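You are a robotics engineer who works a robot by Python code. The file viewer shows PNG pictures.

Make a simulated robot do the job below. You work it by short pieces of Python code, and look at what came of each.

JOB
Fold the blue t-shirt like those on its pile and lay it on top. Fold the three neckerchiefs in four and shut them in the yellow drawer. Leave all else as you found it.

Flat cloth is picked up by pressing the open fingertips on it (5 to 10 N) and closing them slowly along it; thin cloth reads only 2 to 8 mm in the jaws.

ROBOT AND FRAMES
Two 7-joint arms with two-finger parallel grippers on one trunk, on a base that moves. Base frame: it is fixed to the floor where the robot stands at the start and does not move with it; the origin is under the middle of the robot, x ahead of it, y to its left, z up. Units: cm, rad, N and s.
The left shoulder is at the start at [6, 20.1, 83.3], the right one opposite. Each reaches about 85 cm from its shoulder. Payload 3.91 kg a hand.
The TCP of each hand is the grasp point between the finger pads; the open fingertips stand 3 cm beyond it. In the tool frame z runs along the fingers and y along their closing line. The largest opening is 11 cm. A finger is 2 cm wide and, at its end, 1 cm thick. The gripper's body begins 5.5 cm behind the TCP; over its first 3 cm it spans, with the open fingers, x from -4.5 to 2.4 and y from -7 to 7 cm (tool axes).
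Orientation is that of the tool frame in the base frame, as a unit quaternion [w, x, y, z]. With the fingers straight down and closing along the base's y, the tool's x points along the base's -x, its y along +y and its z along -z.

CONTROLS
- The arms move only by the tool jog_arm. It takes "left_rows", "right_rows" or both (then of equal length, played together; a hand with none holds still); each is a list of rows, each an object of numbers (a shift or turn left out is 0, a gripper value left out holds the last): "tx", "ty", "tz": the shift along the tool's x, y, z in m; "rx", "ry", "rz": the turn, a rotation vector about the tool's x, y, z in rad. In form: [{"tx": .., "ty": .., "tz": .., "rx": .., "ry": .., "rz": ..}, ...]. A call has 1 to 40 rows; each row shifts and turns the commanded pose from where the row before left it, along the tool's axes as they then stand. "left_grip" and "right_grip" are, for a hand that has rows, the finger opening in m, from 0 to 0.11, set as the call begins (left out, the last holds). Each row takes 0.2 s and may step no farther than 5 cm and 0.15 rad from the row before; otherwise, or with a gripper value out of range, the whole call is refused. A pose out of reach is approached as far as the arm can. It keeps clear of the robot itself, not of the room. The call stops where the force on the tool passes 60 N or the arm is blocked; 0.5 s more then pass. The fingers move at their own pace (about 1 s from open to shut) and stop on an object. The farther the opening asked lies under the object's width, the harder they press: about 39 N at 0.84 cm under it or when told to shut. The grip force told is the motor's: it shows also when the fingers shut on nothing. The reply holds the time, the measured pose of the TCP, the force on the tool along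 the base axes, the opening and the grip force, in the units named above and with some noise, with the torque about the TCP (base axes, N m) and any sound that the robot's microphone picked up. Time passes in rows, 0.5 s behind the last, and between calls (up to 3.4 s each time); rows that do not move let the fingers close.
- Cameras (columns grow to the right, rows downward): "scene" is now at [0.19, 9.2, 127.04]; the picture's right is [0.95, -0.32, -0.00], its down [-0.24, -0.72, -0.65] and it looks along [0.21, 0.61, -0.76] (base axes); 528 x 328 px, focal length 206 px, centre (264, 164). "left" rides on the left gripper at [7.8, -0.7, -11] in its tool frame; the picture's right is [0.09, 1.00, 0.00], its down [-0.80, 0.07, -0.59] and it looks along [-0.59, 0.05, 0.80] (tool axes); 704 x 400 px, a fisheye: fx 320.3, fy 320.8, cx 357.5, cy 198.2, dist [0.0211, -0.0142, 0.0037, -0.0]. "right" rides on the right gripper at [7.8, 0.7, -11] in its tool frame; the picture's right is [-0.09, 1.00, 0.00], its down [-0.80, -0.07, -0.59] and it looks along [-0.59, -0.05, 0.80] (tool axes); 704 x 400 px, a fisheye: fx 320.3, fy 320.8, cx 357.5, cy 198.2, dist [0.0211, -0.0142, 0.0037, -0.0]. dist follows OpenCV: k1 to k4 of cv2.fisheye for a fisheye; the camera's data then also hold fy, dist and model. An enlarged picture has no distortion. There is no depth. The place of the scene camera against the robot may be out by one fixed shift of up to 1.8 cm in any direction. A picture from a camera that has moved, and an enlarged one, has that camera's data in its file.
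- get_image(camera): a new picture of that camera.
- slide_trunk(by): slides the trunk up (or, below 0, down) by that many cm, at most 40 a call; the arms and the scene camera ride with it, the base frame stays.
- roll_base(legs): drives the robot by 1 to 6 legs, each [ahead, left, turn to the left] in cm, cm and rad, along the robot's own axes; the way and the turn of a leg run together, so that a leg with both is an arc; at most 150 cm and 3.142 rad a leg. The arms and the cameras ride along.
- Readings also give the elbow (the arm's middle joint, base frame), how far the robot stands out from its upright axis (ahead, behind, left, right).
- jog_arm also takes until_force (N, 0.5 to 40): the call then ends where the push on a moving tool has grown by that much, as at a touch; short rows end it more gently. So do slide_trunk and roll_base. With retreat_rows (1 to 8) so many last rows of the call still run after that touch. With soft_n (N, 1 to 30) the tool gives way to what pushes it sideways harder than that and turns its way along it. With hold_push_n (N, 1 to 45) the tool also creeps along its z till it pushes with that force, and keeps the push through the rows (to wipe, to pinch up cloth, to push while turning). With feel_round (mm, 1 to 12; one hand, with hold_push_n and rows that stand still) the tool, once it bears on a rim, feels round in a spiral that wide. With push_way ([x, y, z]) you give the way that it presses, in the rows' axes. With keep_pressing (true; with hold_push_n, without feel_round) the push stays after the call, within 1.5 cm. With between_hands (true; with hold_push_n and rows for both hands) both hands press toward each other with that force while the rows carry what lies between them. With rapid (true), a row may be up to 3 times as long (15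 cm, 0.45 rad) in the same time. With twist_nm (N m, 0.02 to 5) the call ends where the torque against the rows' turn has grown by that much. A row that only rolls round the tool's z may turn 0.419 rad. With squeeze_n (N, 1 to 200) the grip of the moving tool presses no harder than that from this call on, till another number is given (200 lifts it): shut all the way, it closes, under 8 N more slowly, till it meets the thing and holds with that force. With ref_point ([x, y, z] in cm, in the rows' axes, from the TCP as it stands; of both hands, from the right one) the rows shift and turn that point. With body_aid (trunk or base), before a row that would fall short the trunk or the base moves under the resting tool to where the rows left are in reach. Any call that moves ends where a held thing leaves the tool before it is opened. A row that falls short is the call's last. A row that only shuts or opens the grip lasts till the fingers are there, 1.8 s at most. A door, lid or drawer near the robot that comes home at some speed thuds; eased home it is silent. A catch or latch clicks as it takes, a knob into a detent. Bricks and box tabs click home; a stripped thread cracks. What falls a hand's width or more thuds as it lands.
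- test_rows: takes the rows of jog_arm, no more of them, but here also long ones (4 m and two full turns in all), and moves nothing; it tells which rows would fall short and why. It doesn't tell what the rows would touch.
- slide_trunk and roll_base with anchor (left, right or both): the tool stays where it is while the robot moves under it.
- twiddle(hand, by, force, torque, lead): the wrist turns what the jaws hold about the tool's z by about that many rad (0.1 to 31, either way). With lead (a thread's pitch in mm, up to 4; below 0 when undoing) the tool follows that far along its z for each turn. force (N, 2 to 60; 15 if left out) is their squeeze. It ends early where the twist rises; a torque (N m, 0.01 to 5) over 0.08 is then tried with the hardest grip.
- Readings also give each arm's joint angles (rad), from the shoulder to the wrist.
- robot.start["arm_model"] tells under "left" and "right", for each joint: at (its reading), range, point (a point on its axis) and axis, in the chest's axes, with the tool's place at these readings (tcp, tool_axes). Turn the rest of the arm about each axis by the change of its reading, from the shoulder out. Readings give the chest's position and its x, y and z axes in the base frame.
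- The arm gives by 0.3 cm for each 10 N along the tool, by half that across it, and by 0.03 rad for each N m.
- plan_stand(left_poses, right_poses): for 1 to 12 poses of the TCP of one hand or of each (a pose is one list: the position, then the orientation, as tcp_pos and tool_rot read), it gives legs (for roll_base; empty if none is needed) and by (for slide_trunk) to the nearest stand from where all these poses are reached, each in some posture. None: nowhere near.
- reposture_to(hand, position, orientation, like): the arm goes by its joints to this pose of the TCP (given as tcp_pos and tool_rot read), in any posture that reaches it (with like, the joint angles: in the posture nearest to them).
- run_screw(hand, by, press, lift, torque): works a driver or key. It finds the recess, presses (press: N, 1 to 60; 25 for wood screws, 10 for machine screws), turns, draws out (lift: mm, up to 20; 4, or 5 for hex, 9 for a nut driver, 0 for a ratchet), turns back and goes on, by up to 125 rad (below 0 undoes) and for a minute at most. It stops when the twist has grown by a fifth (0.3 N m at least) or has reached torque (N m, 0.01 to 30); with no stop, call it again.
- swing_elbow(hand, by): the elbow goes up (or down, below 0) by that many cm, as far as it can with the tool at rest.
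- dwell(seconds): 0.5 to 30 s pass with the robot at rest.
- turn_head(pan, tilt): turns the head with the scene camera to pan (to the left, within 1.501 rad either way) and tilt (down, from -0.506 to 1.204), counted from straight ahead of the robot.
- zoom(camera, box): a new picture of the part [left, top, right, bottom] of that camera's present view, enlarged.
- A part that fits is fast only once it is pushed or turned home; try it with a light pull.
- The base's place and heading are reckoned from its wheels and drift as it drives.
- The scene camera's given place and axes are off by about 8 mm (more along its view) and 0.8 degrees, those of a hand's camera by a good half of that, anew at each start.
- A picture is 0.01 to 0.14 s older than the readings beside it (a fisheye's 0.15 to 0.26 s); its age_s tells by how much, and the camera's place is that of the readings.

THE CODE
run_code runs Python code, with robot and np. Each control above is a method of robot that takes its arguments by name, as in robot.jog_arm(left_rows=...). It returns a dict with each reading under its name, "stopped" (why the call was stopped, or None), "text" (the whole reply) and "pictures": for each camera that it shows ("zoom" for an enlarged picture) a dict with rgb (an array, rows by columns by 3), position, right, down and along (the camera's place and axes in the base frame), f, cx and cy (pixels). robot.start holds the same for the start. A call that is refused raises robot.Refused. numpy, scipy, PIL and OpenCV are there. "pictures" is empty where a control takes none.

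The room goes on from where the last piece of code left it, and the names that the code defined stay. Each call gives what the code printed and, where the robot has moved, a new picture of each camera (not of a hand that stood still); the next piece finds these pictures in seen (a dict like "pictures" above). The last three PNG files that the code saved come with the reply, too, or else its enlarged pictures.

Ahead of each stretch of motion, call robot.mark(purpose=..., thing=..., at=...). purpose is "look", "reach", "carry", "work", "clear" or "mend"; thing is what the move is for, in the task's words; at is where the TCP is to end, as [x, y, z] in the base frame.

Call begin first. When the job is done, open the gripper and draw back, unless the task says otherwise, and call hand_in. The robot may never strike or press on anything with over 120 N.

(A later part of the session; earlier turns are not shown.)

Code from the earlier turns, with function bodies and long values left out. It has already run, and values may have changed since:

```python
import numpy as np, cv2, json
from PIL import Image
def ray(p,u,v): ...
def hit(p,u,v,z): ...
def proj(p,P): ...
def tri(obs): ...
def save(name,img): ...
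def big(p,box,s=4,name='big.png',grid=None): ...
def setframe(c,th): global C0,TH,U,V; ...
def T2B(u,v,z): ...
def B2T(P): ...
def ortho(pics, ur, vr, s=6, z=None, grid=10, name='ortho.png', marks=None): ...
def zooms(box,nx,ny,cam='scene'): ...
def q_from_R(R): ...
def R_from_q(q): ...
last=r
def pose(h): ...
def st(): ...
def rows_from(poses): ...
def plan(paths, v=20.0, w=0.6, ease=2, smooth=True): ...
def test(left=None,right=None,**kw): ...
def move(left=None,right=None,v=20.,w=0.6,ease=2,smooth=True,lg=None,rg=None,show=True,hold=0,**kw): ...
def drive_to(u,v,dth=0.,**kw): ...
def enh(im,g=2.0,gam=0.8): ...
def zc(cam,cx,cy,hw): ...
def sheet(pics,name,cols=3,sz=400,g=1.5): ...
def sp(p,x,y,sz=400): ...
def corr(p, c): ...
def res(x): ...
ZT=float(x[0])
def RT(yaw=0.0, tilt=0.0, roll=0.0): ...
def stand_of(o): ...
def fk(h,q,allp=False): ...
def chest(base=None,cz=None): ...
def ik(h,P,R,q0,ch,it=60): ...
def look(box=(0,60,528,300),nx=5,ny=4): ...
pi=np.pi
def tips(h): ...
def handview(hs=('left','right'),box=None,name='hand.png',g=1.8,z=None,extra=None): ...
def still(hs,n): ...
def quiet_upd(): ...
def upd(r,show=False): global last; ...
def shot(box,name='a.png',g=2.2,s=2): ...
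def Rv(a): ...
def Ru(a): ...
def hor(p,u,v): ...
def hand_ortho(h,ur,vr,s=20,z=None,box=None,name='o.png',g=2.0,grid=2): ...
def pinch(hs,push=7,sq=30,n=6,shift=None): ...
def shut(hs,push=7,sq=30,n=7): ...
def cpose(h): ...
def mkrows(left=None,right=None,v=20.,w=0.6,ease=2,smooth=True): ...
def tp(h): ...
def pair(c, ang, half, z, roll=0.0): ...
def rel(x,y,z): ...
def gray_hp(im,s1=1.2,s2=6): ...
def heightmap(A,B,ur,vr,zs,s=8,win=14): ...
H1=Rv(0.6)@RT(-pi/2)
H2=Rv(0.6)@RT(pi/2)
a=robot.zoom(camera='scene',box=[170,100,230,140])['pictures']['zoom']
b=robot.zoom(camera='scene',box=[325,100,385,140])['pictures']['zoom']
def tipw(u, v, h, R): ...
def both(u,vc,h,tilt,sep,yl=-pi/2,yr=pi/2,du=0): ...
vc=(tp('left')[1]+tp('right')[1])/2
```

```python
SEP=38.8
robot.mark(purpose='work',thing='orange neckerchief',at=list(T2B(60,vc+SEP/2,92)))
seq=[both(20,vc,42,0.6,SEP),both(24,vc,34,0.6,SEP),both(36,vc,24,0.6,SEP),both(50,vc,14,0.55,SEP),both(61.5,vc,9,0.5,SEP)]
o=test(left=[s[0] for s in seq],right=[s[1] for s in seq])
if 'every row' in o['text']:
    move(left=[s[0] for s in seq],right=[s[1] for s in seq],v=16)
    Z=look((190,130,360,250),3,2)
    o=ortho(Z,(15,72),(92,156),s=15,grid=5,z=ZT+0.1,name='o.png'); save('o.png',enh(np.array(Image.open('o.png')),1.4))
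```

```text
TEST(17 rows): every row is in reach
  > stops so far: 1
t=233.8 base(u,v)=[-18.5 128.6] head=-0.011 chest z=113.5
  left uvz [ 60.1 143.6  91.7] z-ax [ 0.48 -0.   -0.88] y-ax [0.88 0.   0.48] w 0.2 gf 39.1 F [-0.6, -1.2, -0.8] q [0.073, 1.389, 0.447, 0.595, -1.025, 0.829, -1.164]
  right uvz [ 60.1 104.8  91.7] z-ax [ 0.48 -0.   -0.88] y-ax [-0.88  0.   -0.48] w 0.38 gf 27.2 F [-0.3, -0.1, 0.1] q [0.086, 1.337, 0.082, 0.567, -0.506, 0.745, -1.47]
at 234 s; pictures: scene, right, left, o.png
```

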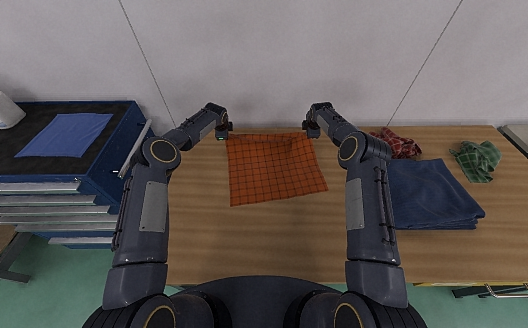

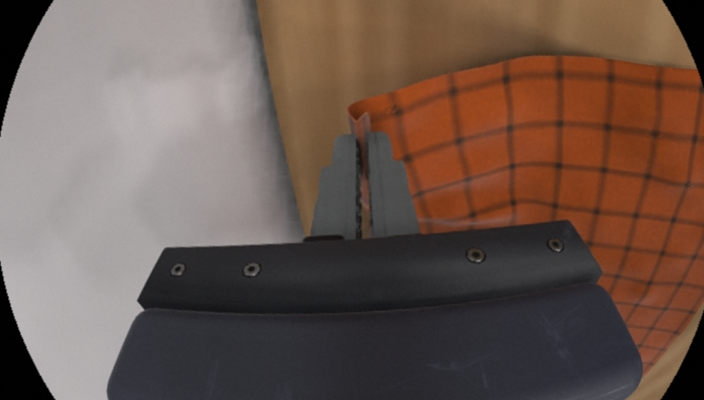

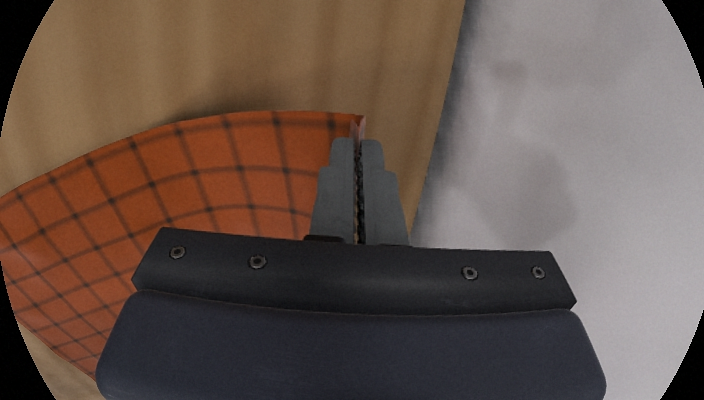

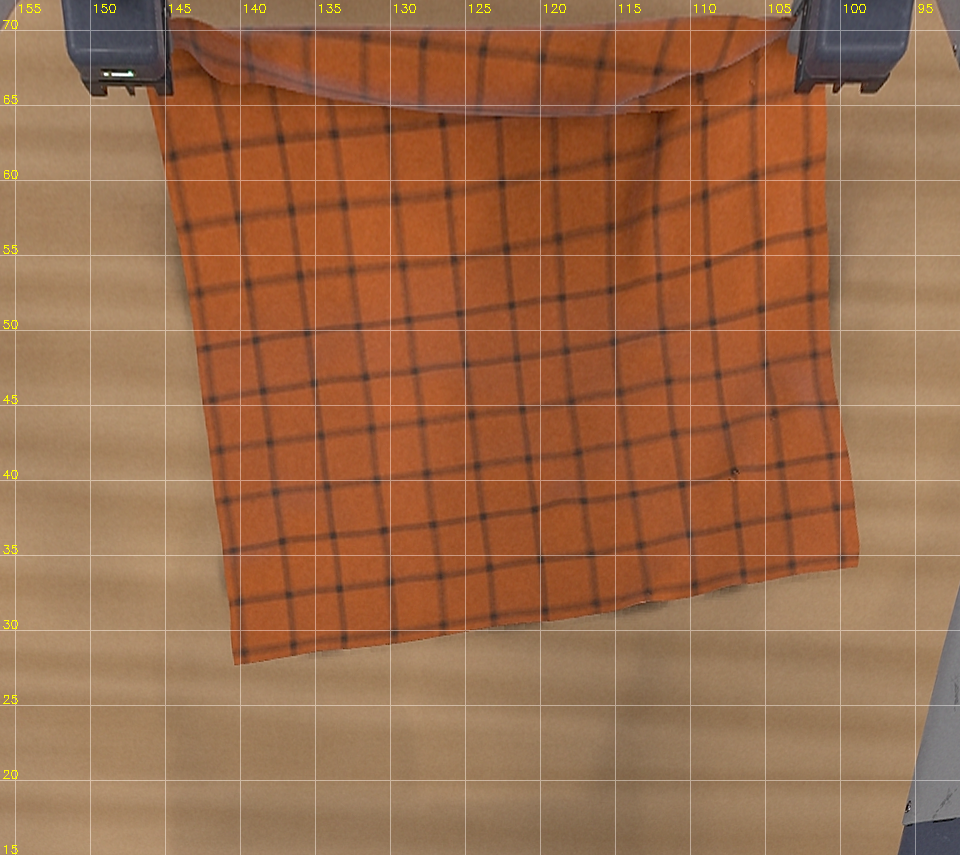

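```python
a=robot.zoom(camera='right',box=[310,85,420,195])['pictures']['zoom']
b=robot.zoom(camera='right',box=[335,170,405,240])['pictures']['zoom']
save('a.png',enh(np.hstack([a['rgb'],b['rgb']]),1.6))
z=shot([280,118,324,146],name='b.png',g=1.5)
```

```text
at 234 s; pictures: a.png, b.png
```

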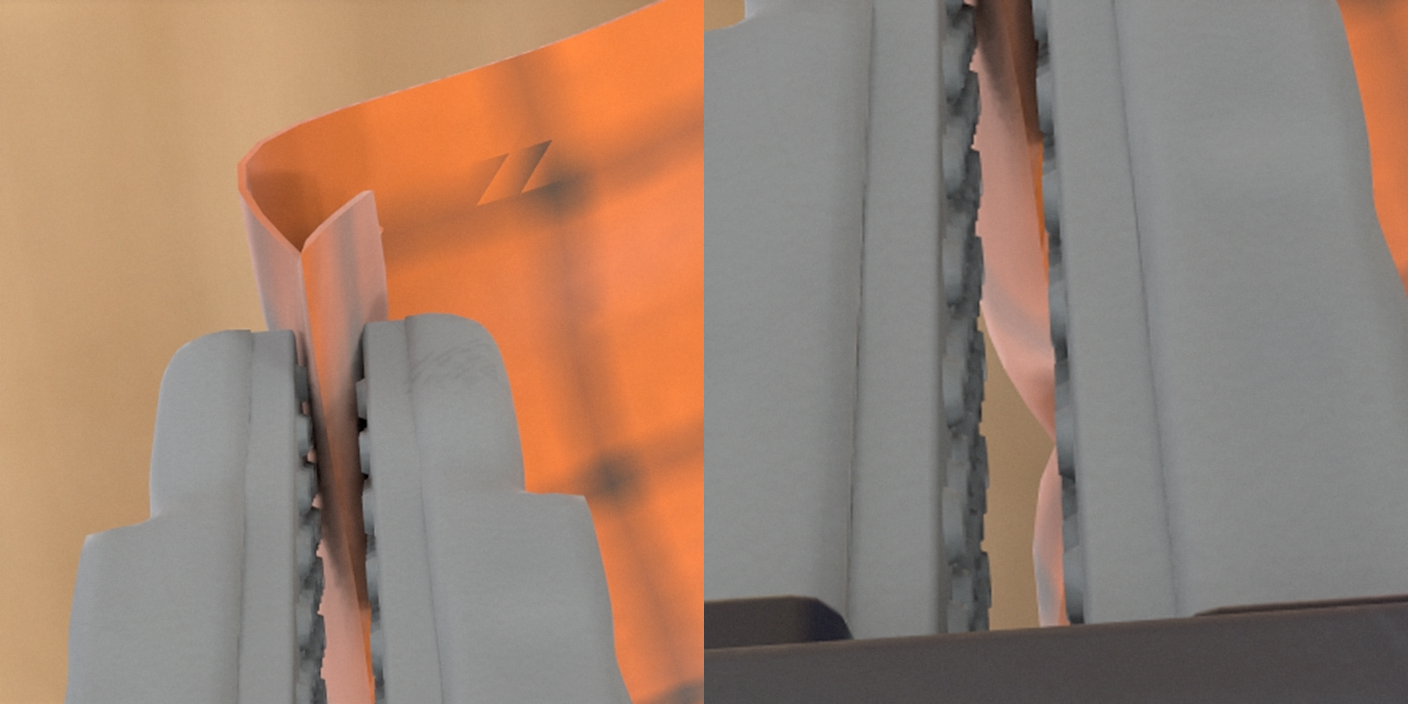

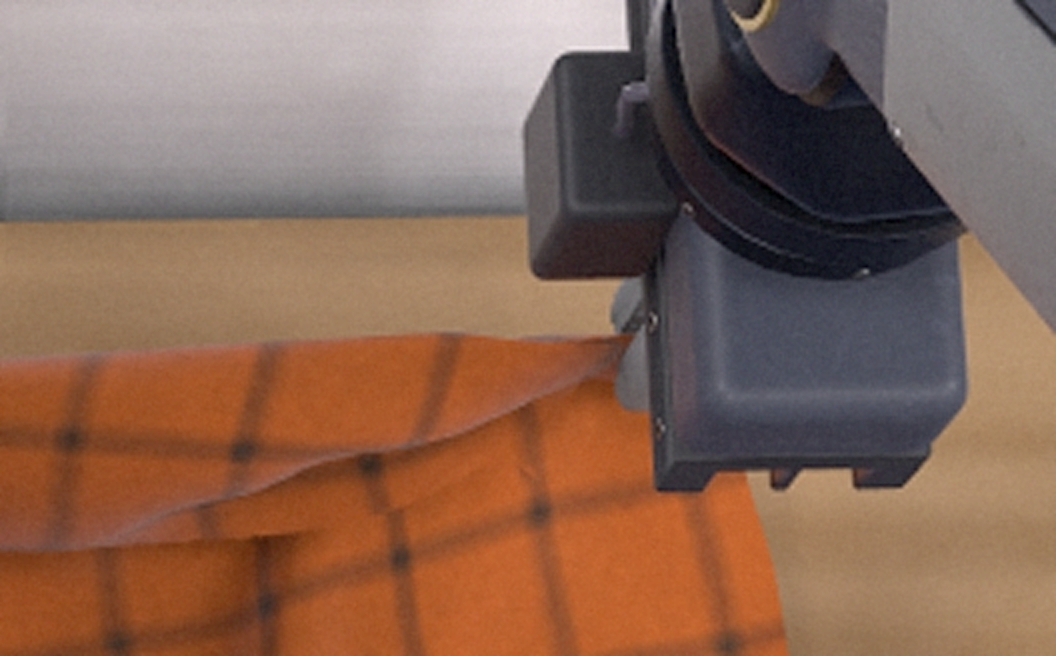

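```python
robot.mark(purpose='mend',thing='orange neckerchief',at=list(T2B(9.3,vc+19,83.4)))
def two(l,r,tilt,sep):
    return tipw(l[0],vc+sep/2,l[1],Rv(tilt)@RT(-pi/2)),tipw(r[0],vc-sep/2,r[1],Rv(tilt)@RT(pi/2))
seq=[two((58,26),(58,23),0.6,38.6),two((53,43),(53,38),0.6,38.4),two((50,42),(50,37),0.6,38.4),two((45,34),(46,29),0.55,38.4),two((34,23),(37.5,19),0.4,38.3),two((21,11.5),(26.5,9.5),0.2,38.2),two((12,4.5),(18.3,4.0),0.05,38.2),two((8.5,2.6),(15,2.6),0,38.2),two((9.3,0.4),(15.9,0.5),0,38.2)]
o=test(left=[s[0] for s in seq],right=[s[1] for s in seq])
if 'every row' in o['text']:
    move(left=[s[0] for s in seq[:2]],right=[s[1] for s in seq[:2]],v=16,show=False)
    move(left=[s[0] for s in seq[2:]],right=[s[1] for s in seq[2:]],v=15)
    Z=look((180,150,380,280),3,2)
    o=ortho(Z,(-2,55),(92,156),s=15,grid=5,z=ZT+0.1,name='o.png'); save('o.png',enh(np.array(Image.open('o.png')),1.4))
```

```text
TEST(25 rows): every row is in reach
  > stops so far: 1
  > stops so far: 1
t=242.4 base(u,v)=[-18.4 128.6] head=-0.011 chest z=113.4
  left uvz [  9.5 143.3  83.3] z-ax [ 0.01  0.   -1.  ] y-ax [1.   0.   0.01] w 0.2 gf 38.7 F [0.2, -0.2, -0.1] q [0.106, 0.962, 0.183, 2.398, -1.95, 0.546, 0.442]
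  right uvz [ 15.9 105.   83.4] z-ax [ 0.  0. -1.] y-ax [-1. -0. -0.] w 0.4 gf 28.4 F [-0.2, 0.1, 1.3] q [-0.106, 0.862, -0.367, 2.194, -0.796, 0.096, -0.923]
at 242 s; pictures: scene, right, left, o.png
```

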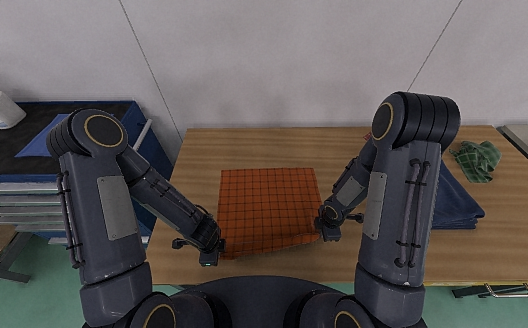

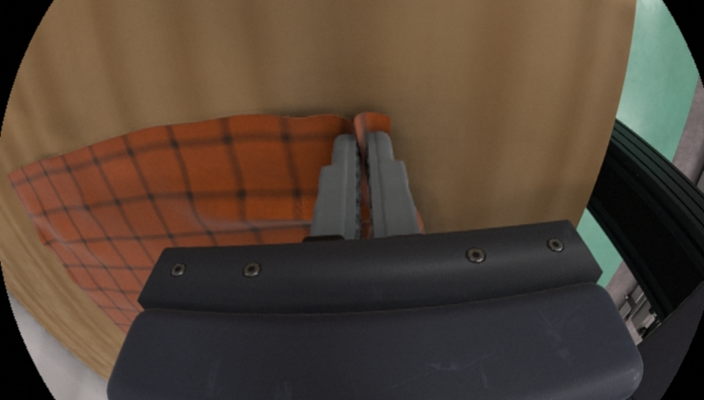

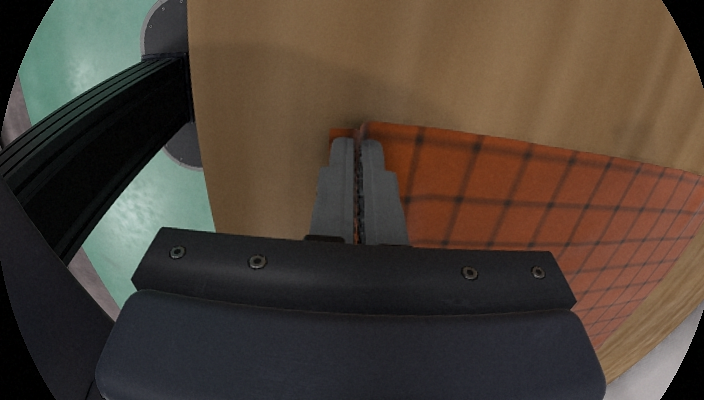

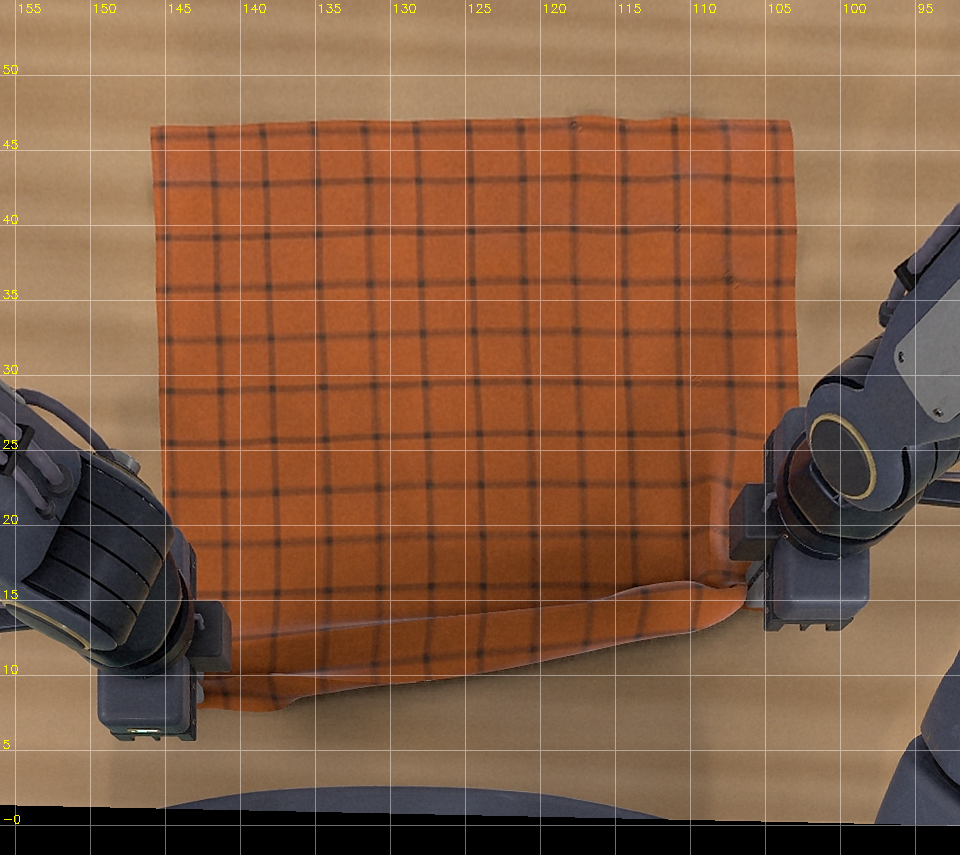

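```python
move(left=[(T2B(9.4,143.3,83.05),RT(-pi/2))],right=[(T2B(15.9,105,83.25),RT(pi/2))],v=2,show=False)
F0=last['left_wrist_force'],last['right_wrist_force']; print(F0)
R_l,R_r=pose('left')[1],pose('right')[1]
def shift_rows(h,d,n,hold=0):
    R=pose(h)[1]; t=R.T@np.asarray(d,float)/100/n
    return [dict(tx=float(t[0]),ty=float(t[1]),tz=float(t[2]))]*n+[{'tx':0.0}]*hold
upd(robot.jog_arm(left_rows=shift_rows('left',-1.6*U,3,1),right_rows=shift_rows('right',-1.6*U,3,1),left_grip=0.035,right_grip=0.035),show=True)
HV=handview(g=1.4)
z=shot([200,200,350,280],g=1.4)
```

```text
> stops so far: 1
([0.5, -0.3, 1.7], [0.3, 0.1, 1.4])
  > stops so far: 1
t=244.1 base(u,v)=[-18.4 128.6] head=-0.011 chest z=113.5
  left uvz [  7.8 143.3  83.2] z-ax [-0.   -0.01 -1.  ] y-ax [ 1.  0. -0.] w 3.5 gf 0.0 F [0.3, 0.7, 1.4] q [0.14, 0.984, 0.204, 2.442, -2.032, 0.581, 0.518]
  right uvz [ 14.3 105.   83.3] z-ax [ 0.  0. -1.] y-ax [-1.  0. -0.] w 3.5 gf 0.0 F [0.2, -0.1, 0.2] q [-0.154, 0.878, -0.431, 2.246, -0.799, 0.023, -0.908]
at 244 s; pictures: scene, right, left, hand.png, a.png
```

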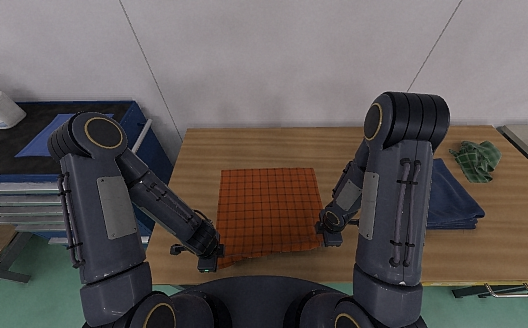

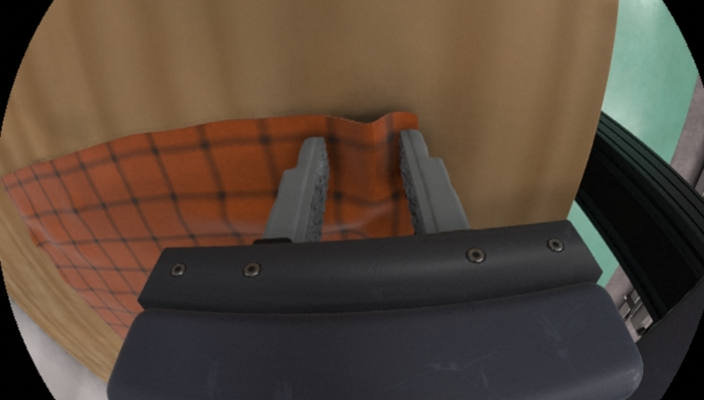

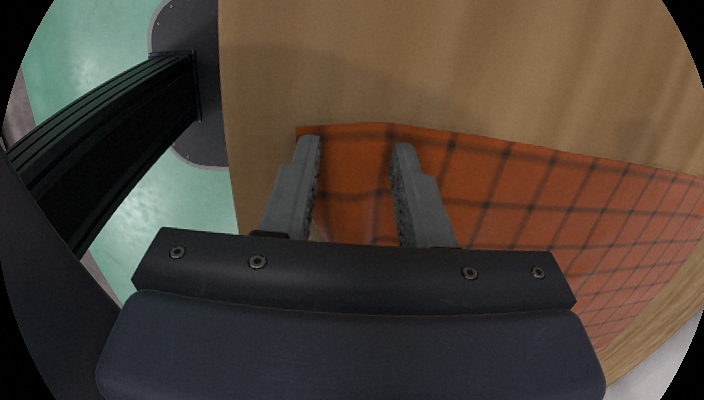

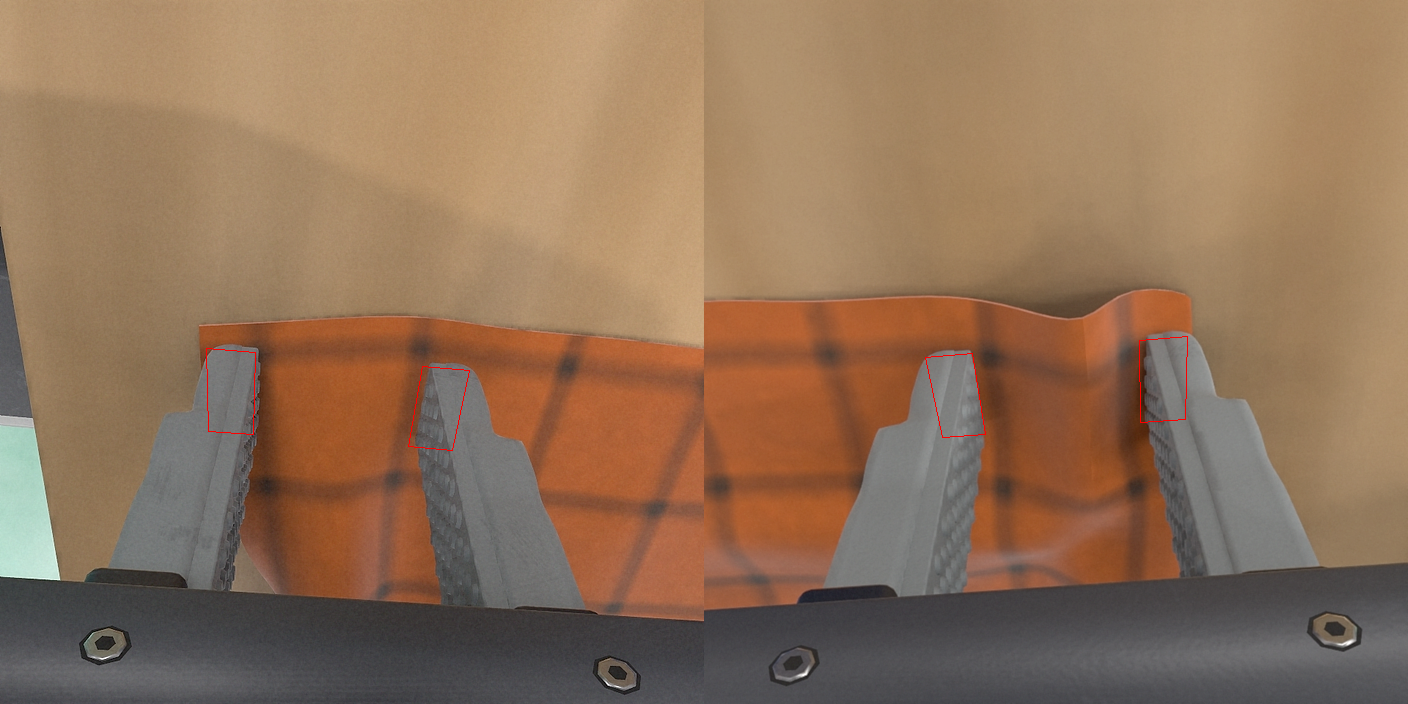

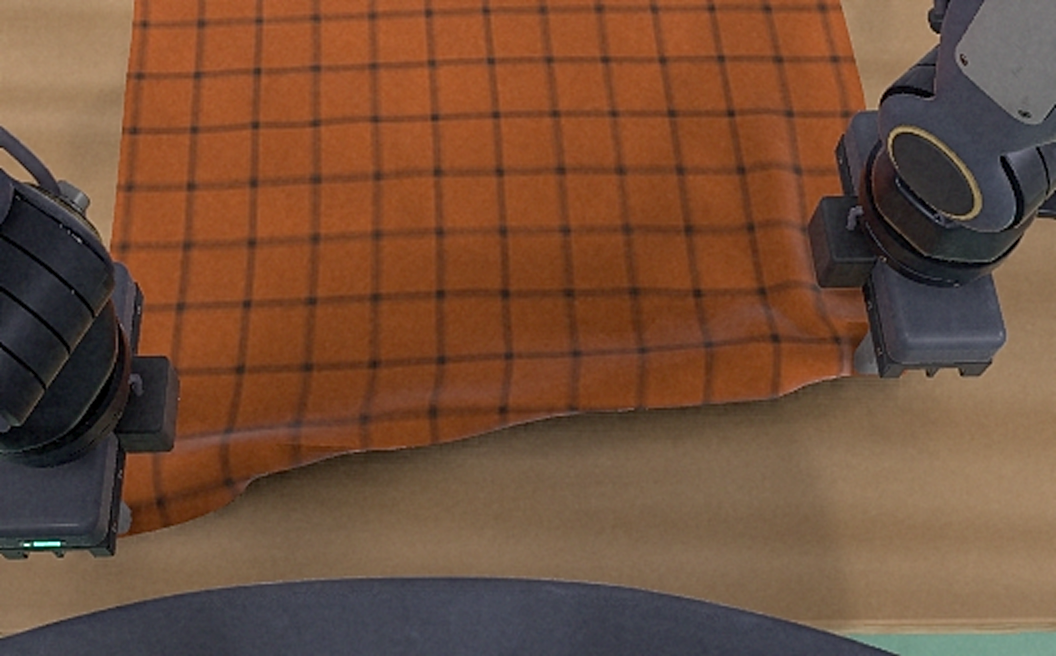

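```python
robot.mark(purpose='reach',thing='orange neckerchief',at=list(T2B(44.6,144.4,83.1)))
RL_,RR_=RT(-pi/2),RT(pi/2)
L0=np.array([44.5,144.5]); R0=np.array([44.9,104.6])
LW=[(T2B(9,143.3,87.5),RL_),(T2B(28,144,90),RL_),(T2B(*L0,85.5),RL_)]
RW=[(T2B(15,105,87.5),RR_),(T2B(31,104.8,90),RR_),(T2B(*R0,85.5),RR_)]
o=test(left=LW,right=RW)
if 'every row' in o['text']:
    move(left=LW,right=RW,v=18,lg=3.2,rg=3.2)
    HV=handview(z=ZT+0.1,g=1.4)
    z=shot([190,150,360,275],g=1.4)
```

```text
TEST(11 rows): every row is in reach
  > stops so far: 1
t=247.4 base(u,v)=[-18.5 128.6] head=-0.011 chest z=113.4
  left uvz [ 44.5 144.3  85.3] z-ax [-0.  0. -1.] y-ax [ 1. -0. -0.] w 3.2 gf 0.0 F [0.2, 0.3, -0.1] q [0.169, 1.267, 0.408, 1.016, -0.878, 1.073, -1.094]
  right uvz [ 44.9 104.6  85.4] z-ax [ 0.  0. -1.] y-ax [-1. -0. -0.] w 3.2 gf 0.1 F [0.1, -0.2, 0.2] q [0.119, 1.203, 0.045, 0.977, -0.475, 0.976, -1.412]
at 247 s; pictures: scene, right, left, hand.png, a.png
```

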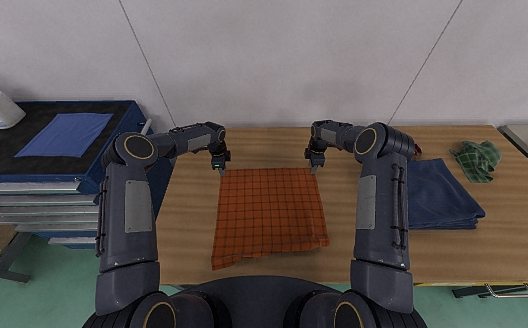

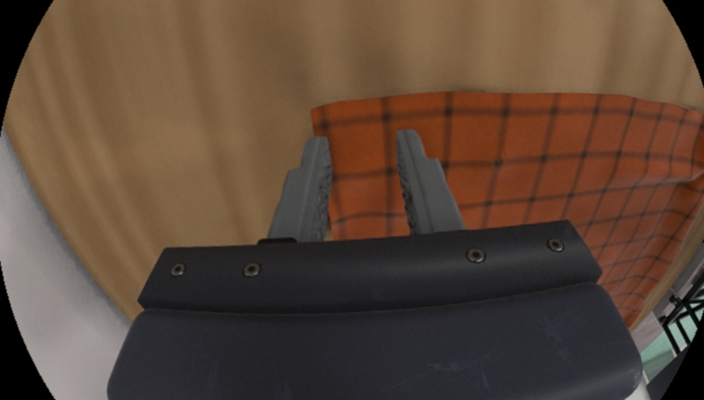

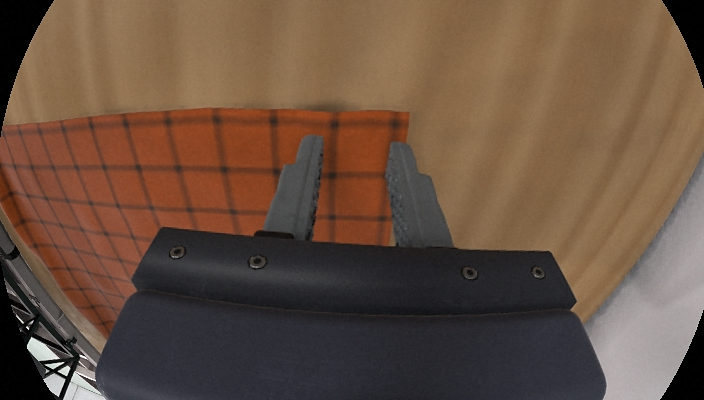

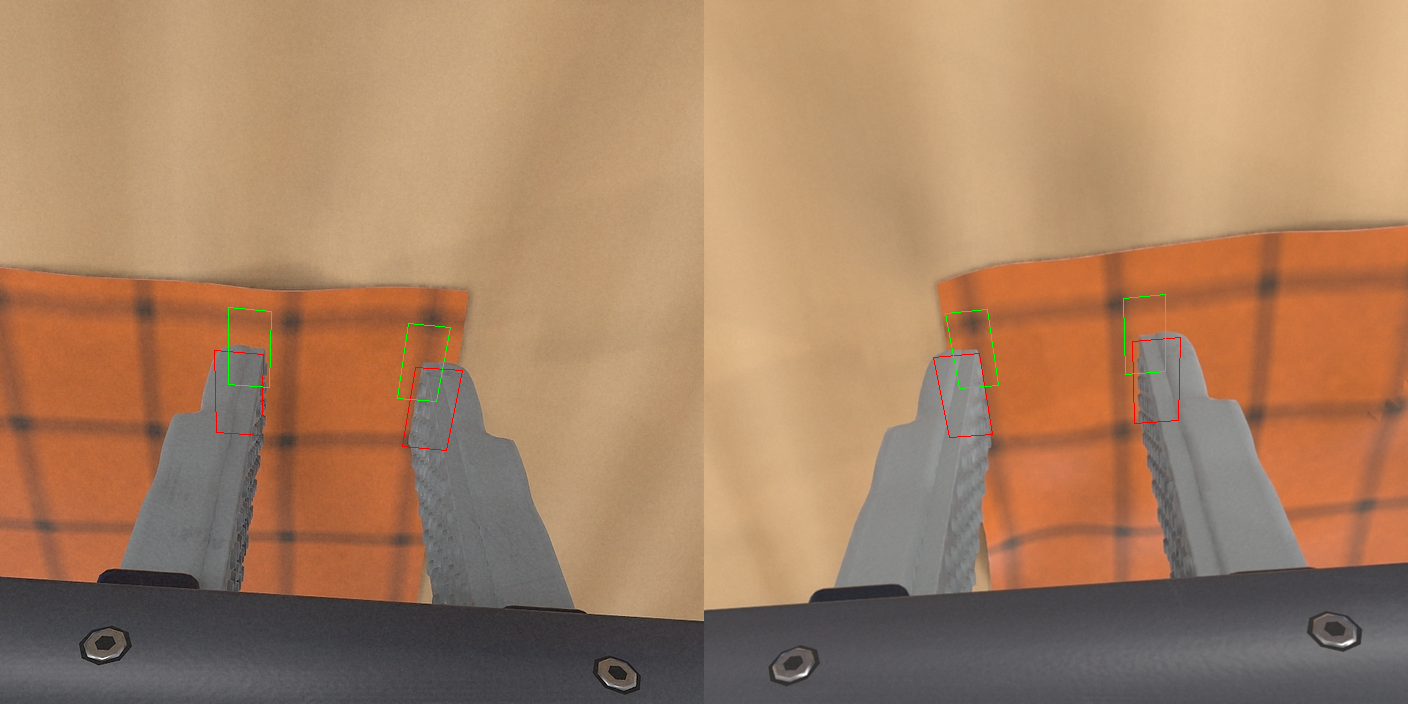

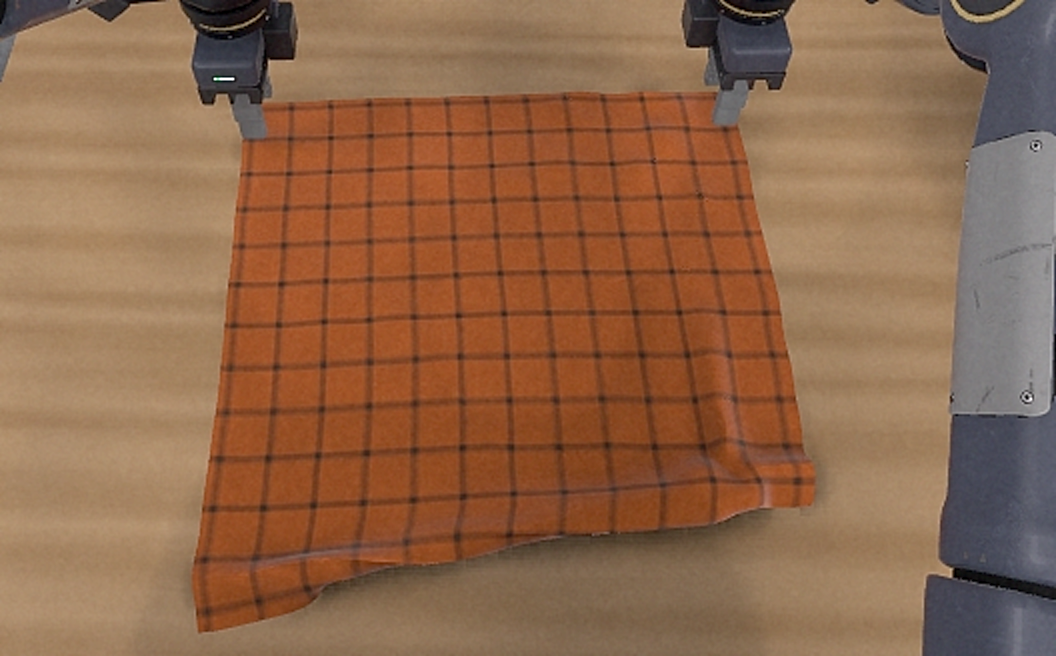

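```python
L0=np.array([45.1,144.85]); R0=np.array([45.2,103.95])
move(left=[(T2B(*L0,83.9),RL_)],right=[(T2B(*R0,83.9),RR_)],v=8,show=False)
pinch(('left','right'),push=7,n=5)
shut(('left','right'),push=7,sq=30,n=6)
HV=handview(g=1.4)
```

```text
> stops so far: 1
  > stops so far: 1
t=249.7 base(u,v)=[-18.5 128.6] head=-0.011 chest z=113.4
  left uvz [ 45.1 144.9  83.1] z-ax [-0.  0. -1.] y-ax [ 1.  0. -0.] w 3.2 gf 0.0 F [-1.6, -0.3, 8.1] q [0.178, 1.326, 0.398, 0.951, -0.88, 1.059, -1.119]
  right uvz [ 45.3 104.   83.1] z-ax [ 0.   -0.01 -1.  ] y-ax [-1.  0. -0.] w 3.2 gf 0.2 F [-1.8, -0.5, 8.3] q [0.134, 1.267, 0.04, 0.915, -0.48, 0.967, -1.428]
  > stops so far: 1
t=255.9 base(u,v)=[-18.4 128.6] head=-0.011 chest z=113.4
  left uvz [ 45.1 144.9  83.1] z-ax [ 0.  0. -1.] y-ax [1. 0. 0.] w 0.05 gf 1.7 F [-1.2, -0.3, 6.2] q [0.178, 1.323, 0.394, 0.958, -0.878, 1.052, -1.117]
  right uvz [ 45.3 104.   83.1] z-ax [-0. -0. -1.] y-ax [-1.  0.  0.] w 1.02 gf 25.8 F [-0.5, 0.4, 7.5] q [0.136, 1.269, 0.042, 0.909, -0.478, 0.972, -1.429]
at 256 s; pictures: scene, right, left, hand.png
```

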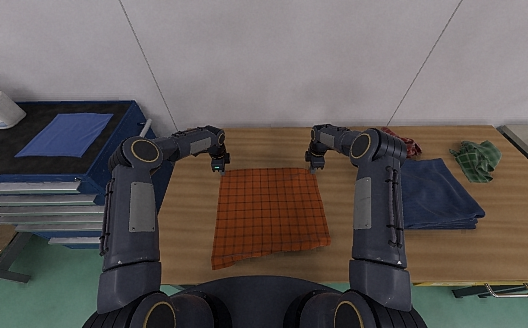

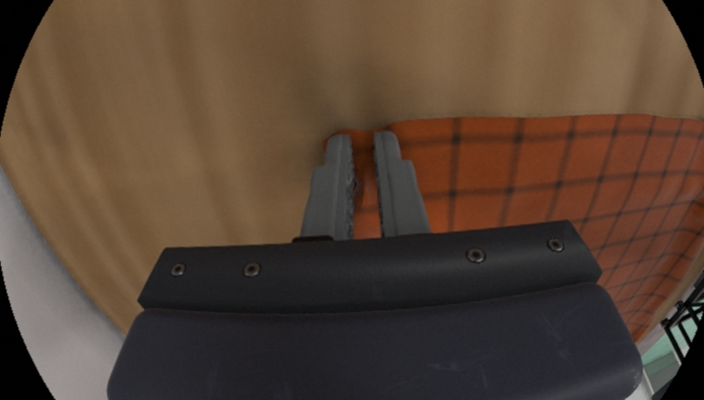

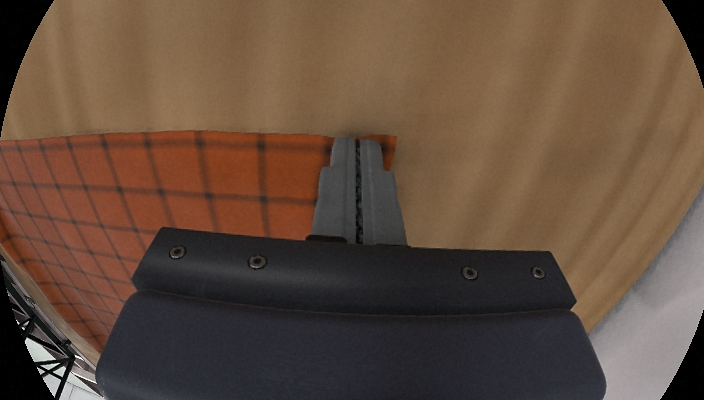

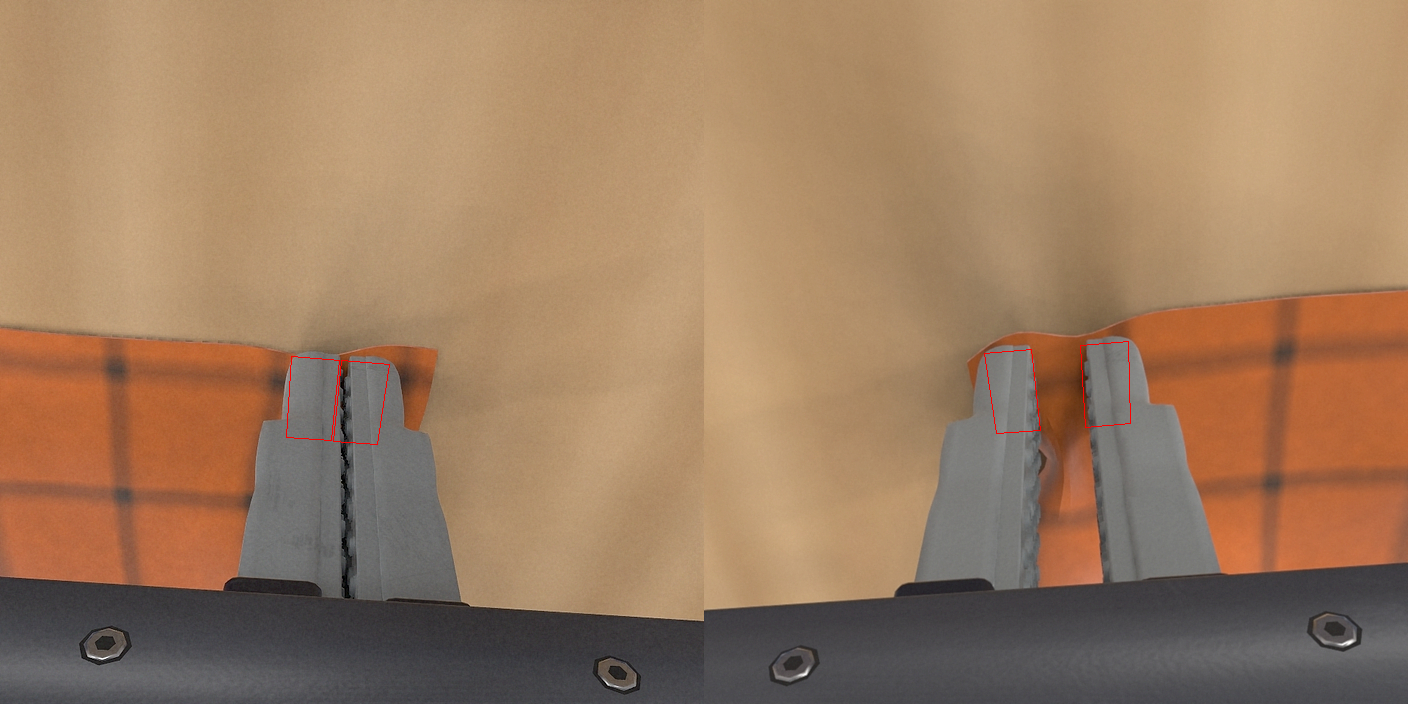

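```python
robot.mark(purpose='mend',thing='orange neckerchief',at=list(T2B(43.5,144.5,83.1)))
upd(robot.jog_arm(left_rows=shift_rows('left',[0,0,1.5],3),right_rows=shift_rows('right',[0,0,1.5],3),left_grip=0.05,right_grip=0.05),show=True)
HV=handview(z=ZT+0.1,g=1.4)
```

```text
> stops so far: 1
t=257.1 base(u,v)=[-18.4 128.6] head=-0.011 chest z=113.4
  left uvz [ 45.1 144.9  84.3] z-ax [-0.  0. -1.] y-ax [ 1.  0. -0.] w 5.03 gf 0.0 F [0.0, 0.4, -0.2] q [0.175, 1.295, 0.398, 0.974, -0.869, 1.068, -1.115]
  right uvz [ 45.3 104.   84.3] z-ax [-0. -0. -1.] y-ax [-1.  0.  0.] w 5.03 gf 0.2 F [0.2, -0.1, 0.5] q [0.131, 1.237, 0.044, 0.935, -0.476, 0.981, -1.426]
at 257 s; pictures: scene, right, left, hand.png
```

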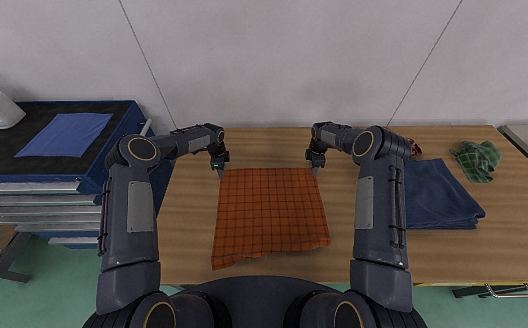

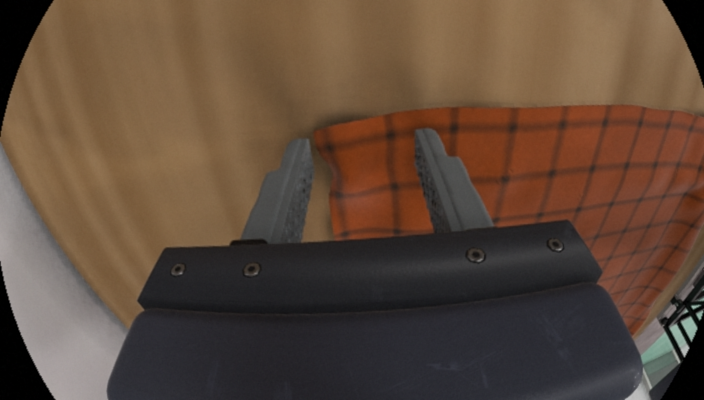

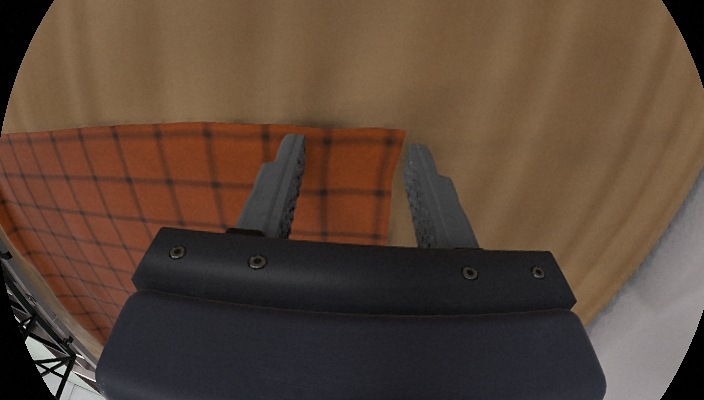

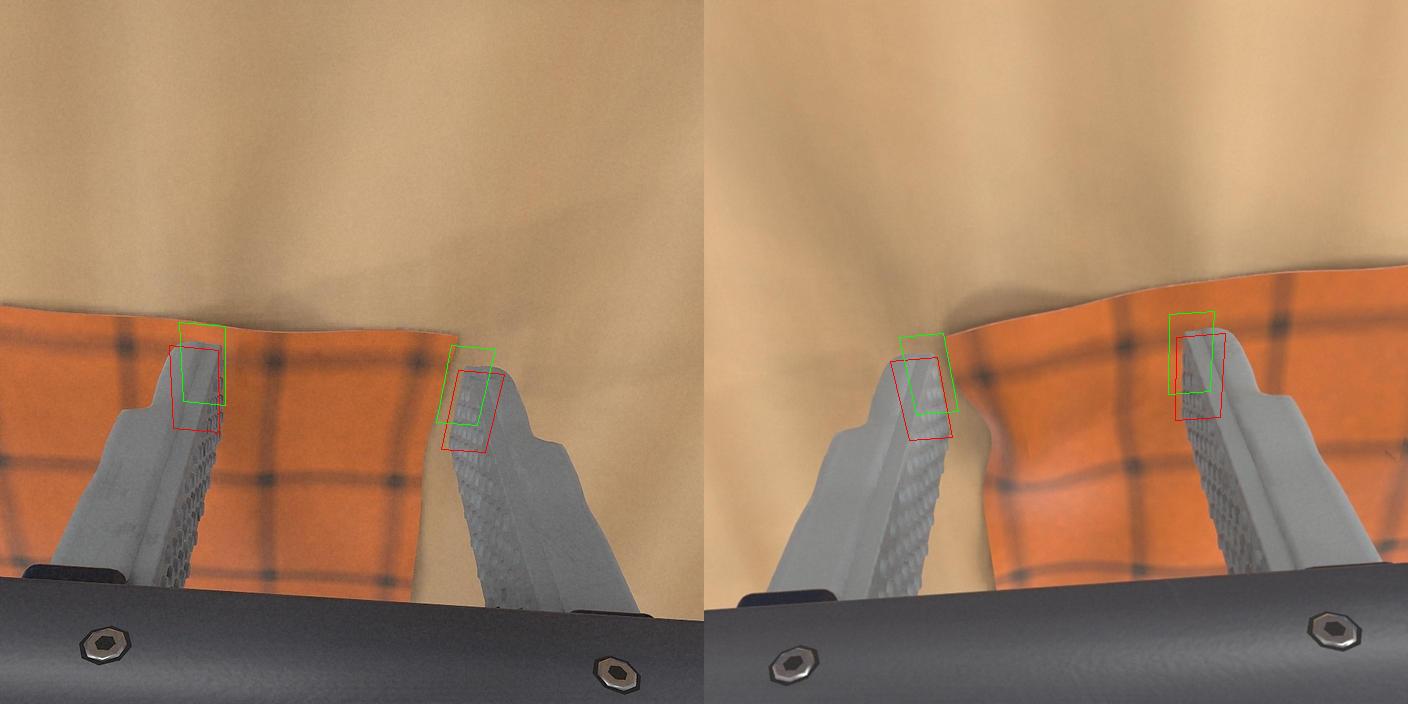

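```python
L0=np.array([43.9,144.2]); R0=np.array([43.6,104.7])
move(left=[(T2B(*L0,84.0),RL_)],right=[(T2B(*R0,84.0),RR_)],v=5,show=False)
pinch(('left','right'),push=8,n=5)
shut(('left','right'),push=8,sq=7.5,n=8)
shut(('left','right'),push=5,sq=30,n=3)
HV=handview(g=1.4)
```

```text
> stops so far: 1
  > stops so far: 1
t=259.7 base(u,v)=[-18.5 128.6] head=-0.011 chest z=113.4
  left uvz [ 43.9 144.2  83.1] z-ax [ 0. -0. -1.] y-ax [ 1. -0.  0.] w 5.03 gf 0.2 F [-0.7, 0.2, 8.5] q [0.175, 1.295, 0.382, 1.033, -0.88, 1.016, -1.079]
  right uvz [ 43.6 104.7  83.1] z-ax [ 0. -0. -1.] y-ax [-1.  0. -0.] w 5.03 gf 0.1 F [-1.2, -0.3, 9.2] q [0.126, 1.223, 0.03, 1.026, -0.487, 0.909, -1.389]
  > stops so far: 1
t=265.2 base(u,v)=[-18.4 128.6] head=-0.010 chest z=113.4
  left uvz [ 43.9 144.2  83.1] z-ax [ 0.01 -0.   -1.  ] y-ax [1.   0.   0.01] w 0.23 gf 9.1 F [-1.5, -1.1, 7.9] q [0.173, 1.293, 0.379, 1.035, -0.88, 1.011, -1.075]
  right uvz [ 43.6 104.7  83.1] z-ax [ 0.   -0.01 -1.  ] y-ax [-1. -0. -0.] w 0.23 gf 9.0 F [0.5, -0.2, 6.4] q [0.122, 1.218, 0.028, 1.035, -0.492, 0.899, -1.386]
  > stops so far: 1
t=266.1 base(u,v)=[-18.4 128.6] head=-0.011 chest z=113.4
  left uvz [ 43.9 144.2  83.1] z-ax [ 0.01 -0.   -1.  ] y-ax [1.   0.   0.01] w 0.2 gf 39.3 F [0.2, 0.4, 4.5] q [0.173, 1.29, 0.377, 1.04, -0.88, 1.009, -1.072]
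  right uvz [ 43.6 104.7  83.1] z-ax [ 0.01 -0.01 -1.  ] y-ax [-1.   -0.   -0.01] w 0.2 gf 39.2 F [0.1, 0.0, 4.7] q [0.122, 1.215, 0.026, 1.04, -0.492, 0.895, -1.384]
at 266 s; pictures: scene, right, left, hand.png
```

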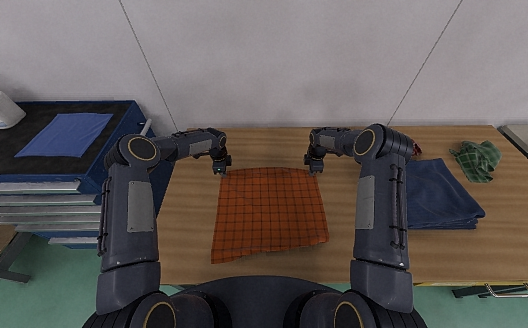

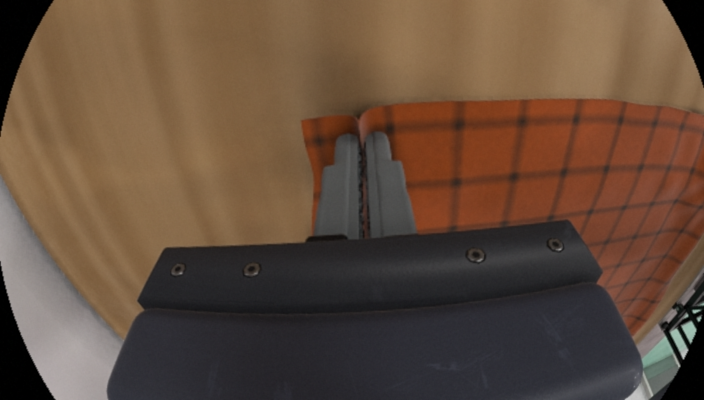

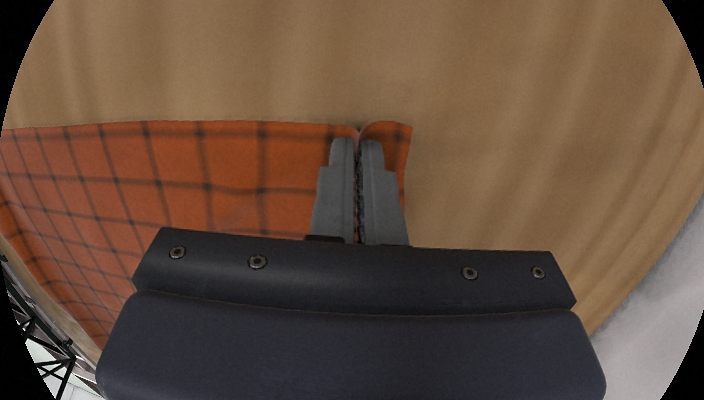

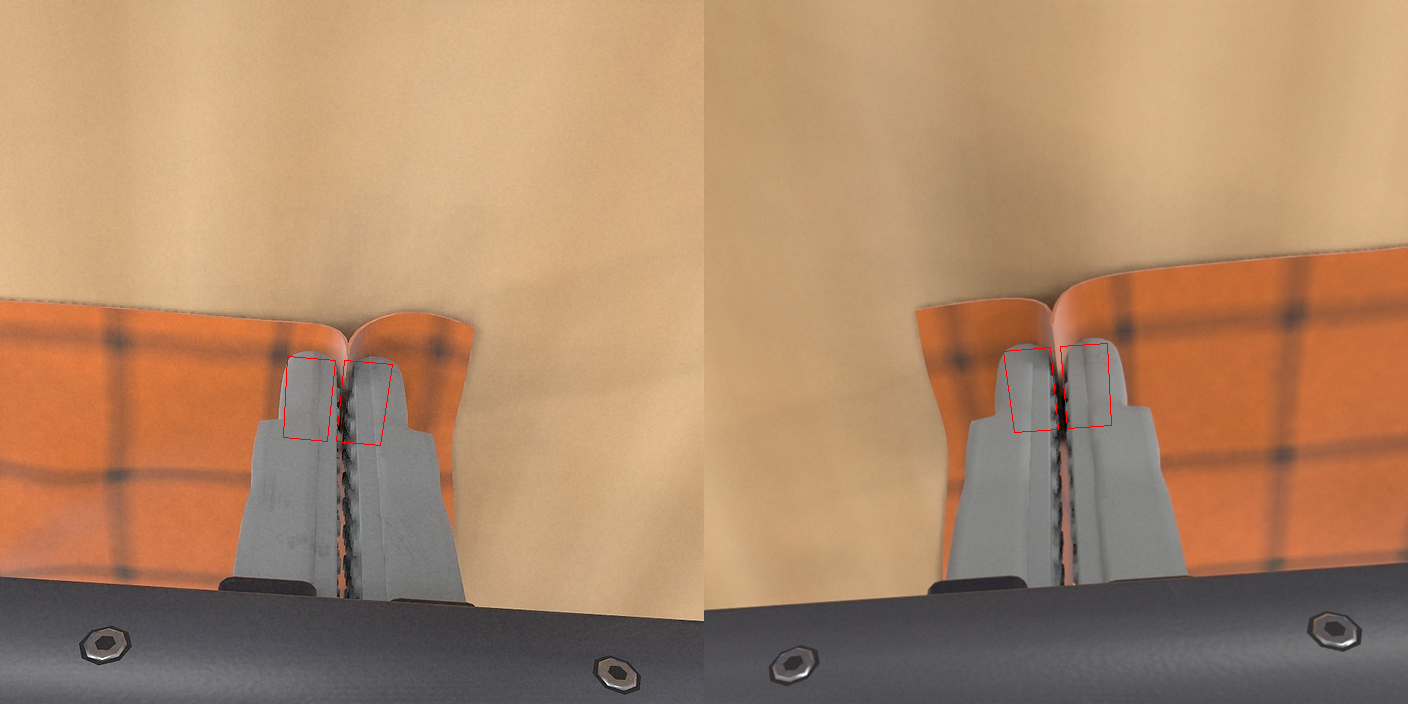

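```python
robot.mark(purpose='work',thing='orange neckerchief',at=list(T2B(50,144,126)))
vc=(tp('left')[1]+tp('right')[1])/2; SEP=39.7
seq=[both(44.5,vc,10,0.1,39.6),both(47,vc,28,0.4,SEP),both(51,vc,43,0.6,SEP)]
o=test(left=[s[0] for s in seq],right=[s[1] for s in seq])
if 'every row' in o['text']:
    move(left=[s[0] for s in seq],right=[s[1] for s in seq],v=18)
    z=shot([170,60,370,185],g=1.4)
```

```text
TEST(11 rows): every row is in reach
  > stops so far: 1
t=269.4 base(u,v)=[-18.4 128.6] head=-0.011 chest z=113.5
  left uvz [ 49.3 144.4 125.6] z-ax [ 0.57 -0.   -0.82] y-ax [ 0.82 -0.    0.57] w 0.2 gf 39.3 F [-0.5, -1.1, -1.2] q [-0.024, 0.667, 0.494, 0.979, -0.873, 1.152, -1.114]
  right uvz [ 49.5 104.5 125.6] z-ax [ 0.56  0.01 -0.83] y-ax [-0.83  0.   -0.56] w 0.2 gf 39.0 F [-0.1, -0.1, -0.2] q [-0.075, 0.607, 0.122, 0.934, -0.499, 1.068, -1.414]
at 270 s; pictures: scene, right, left, a.png
```

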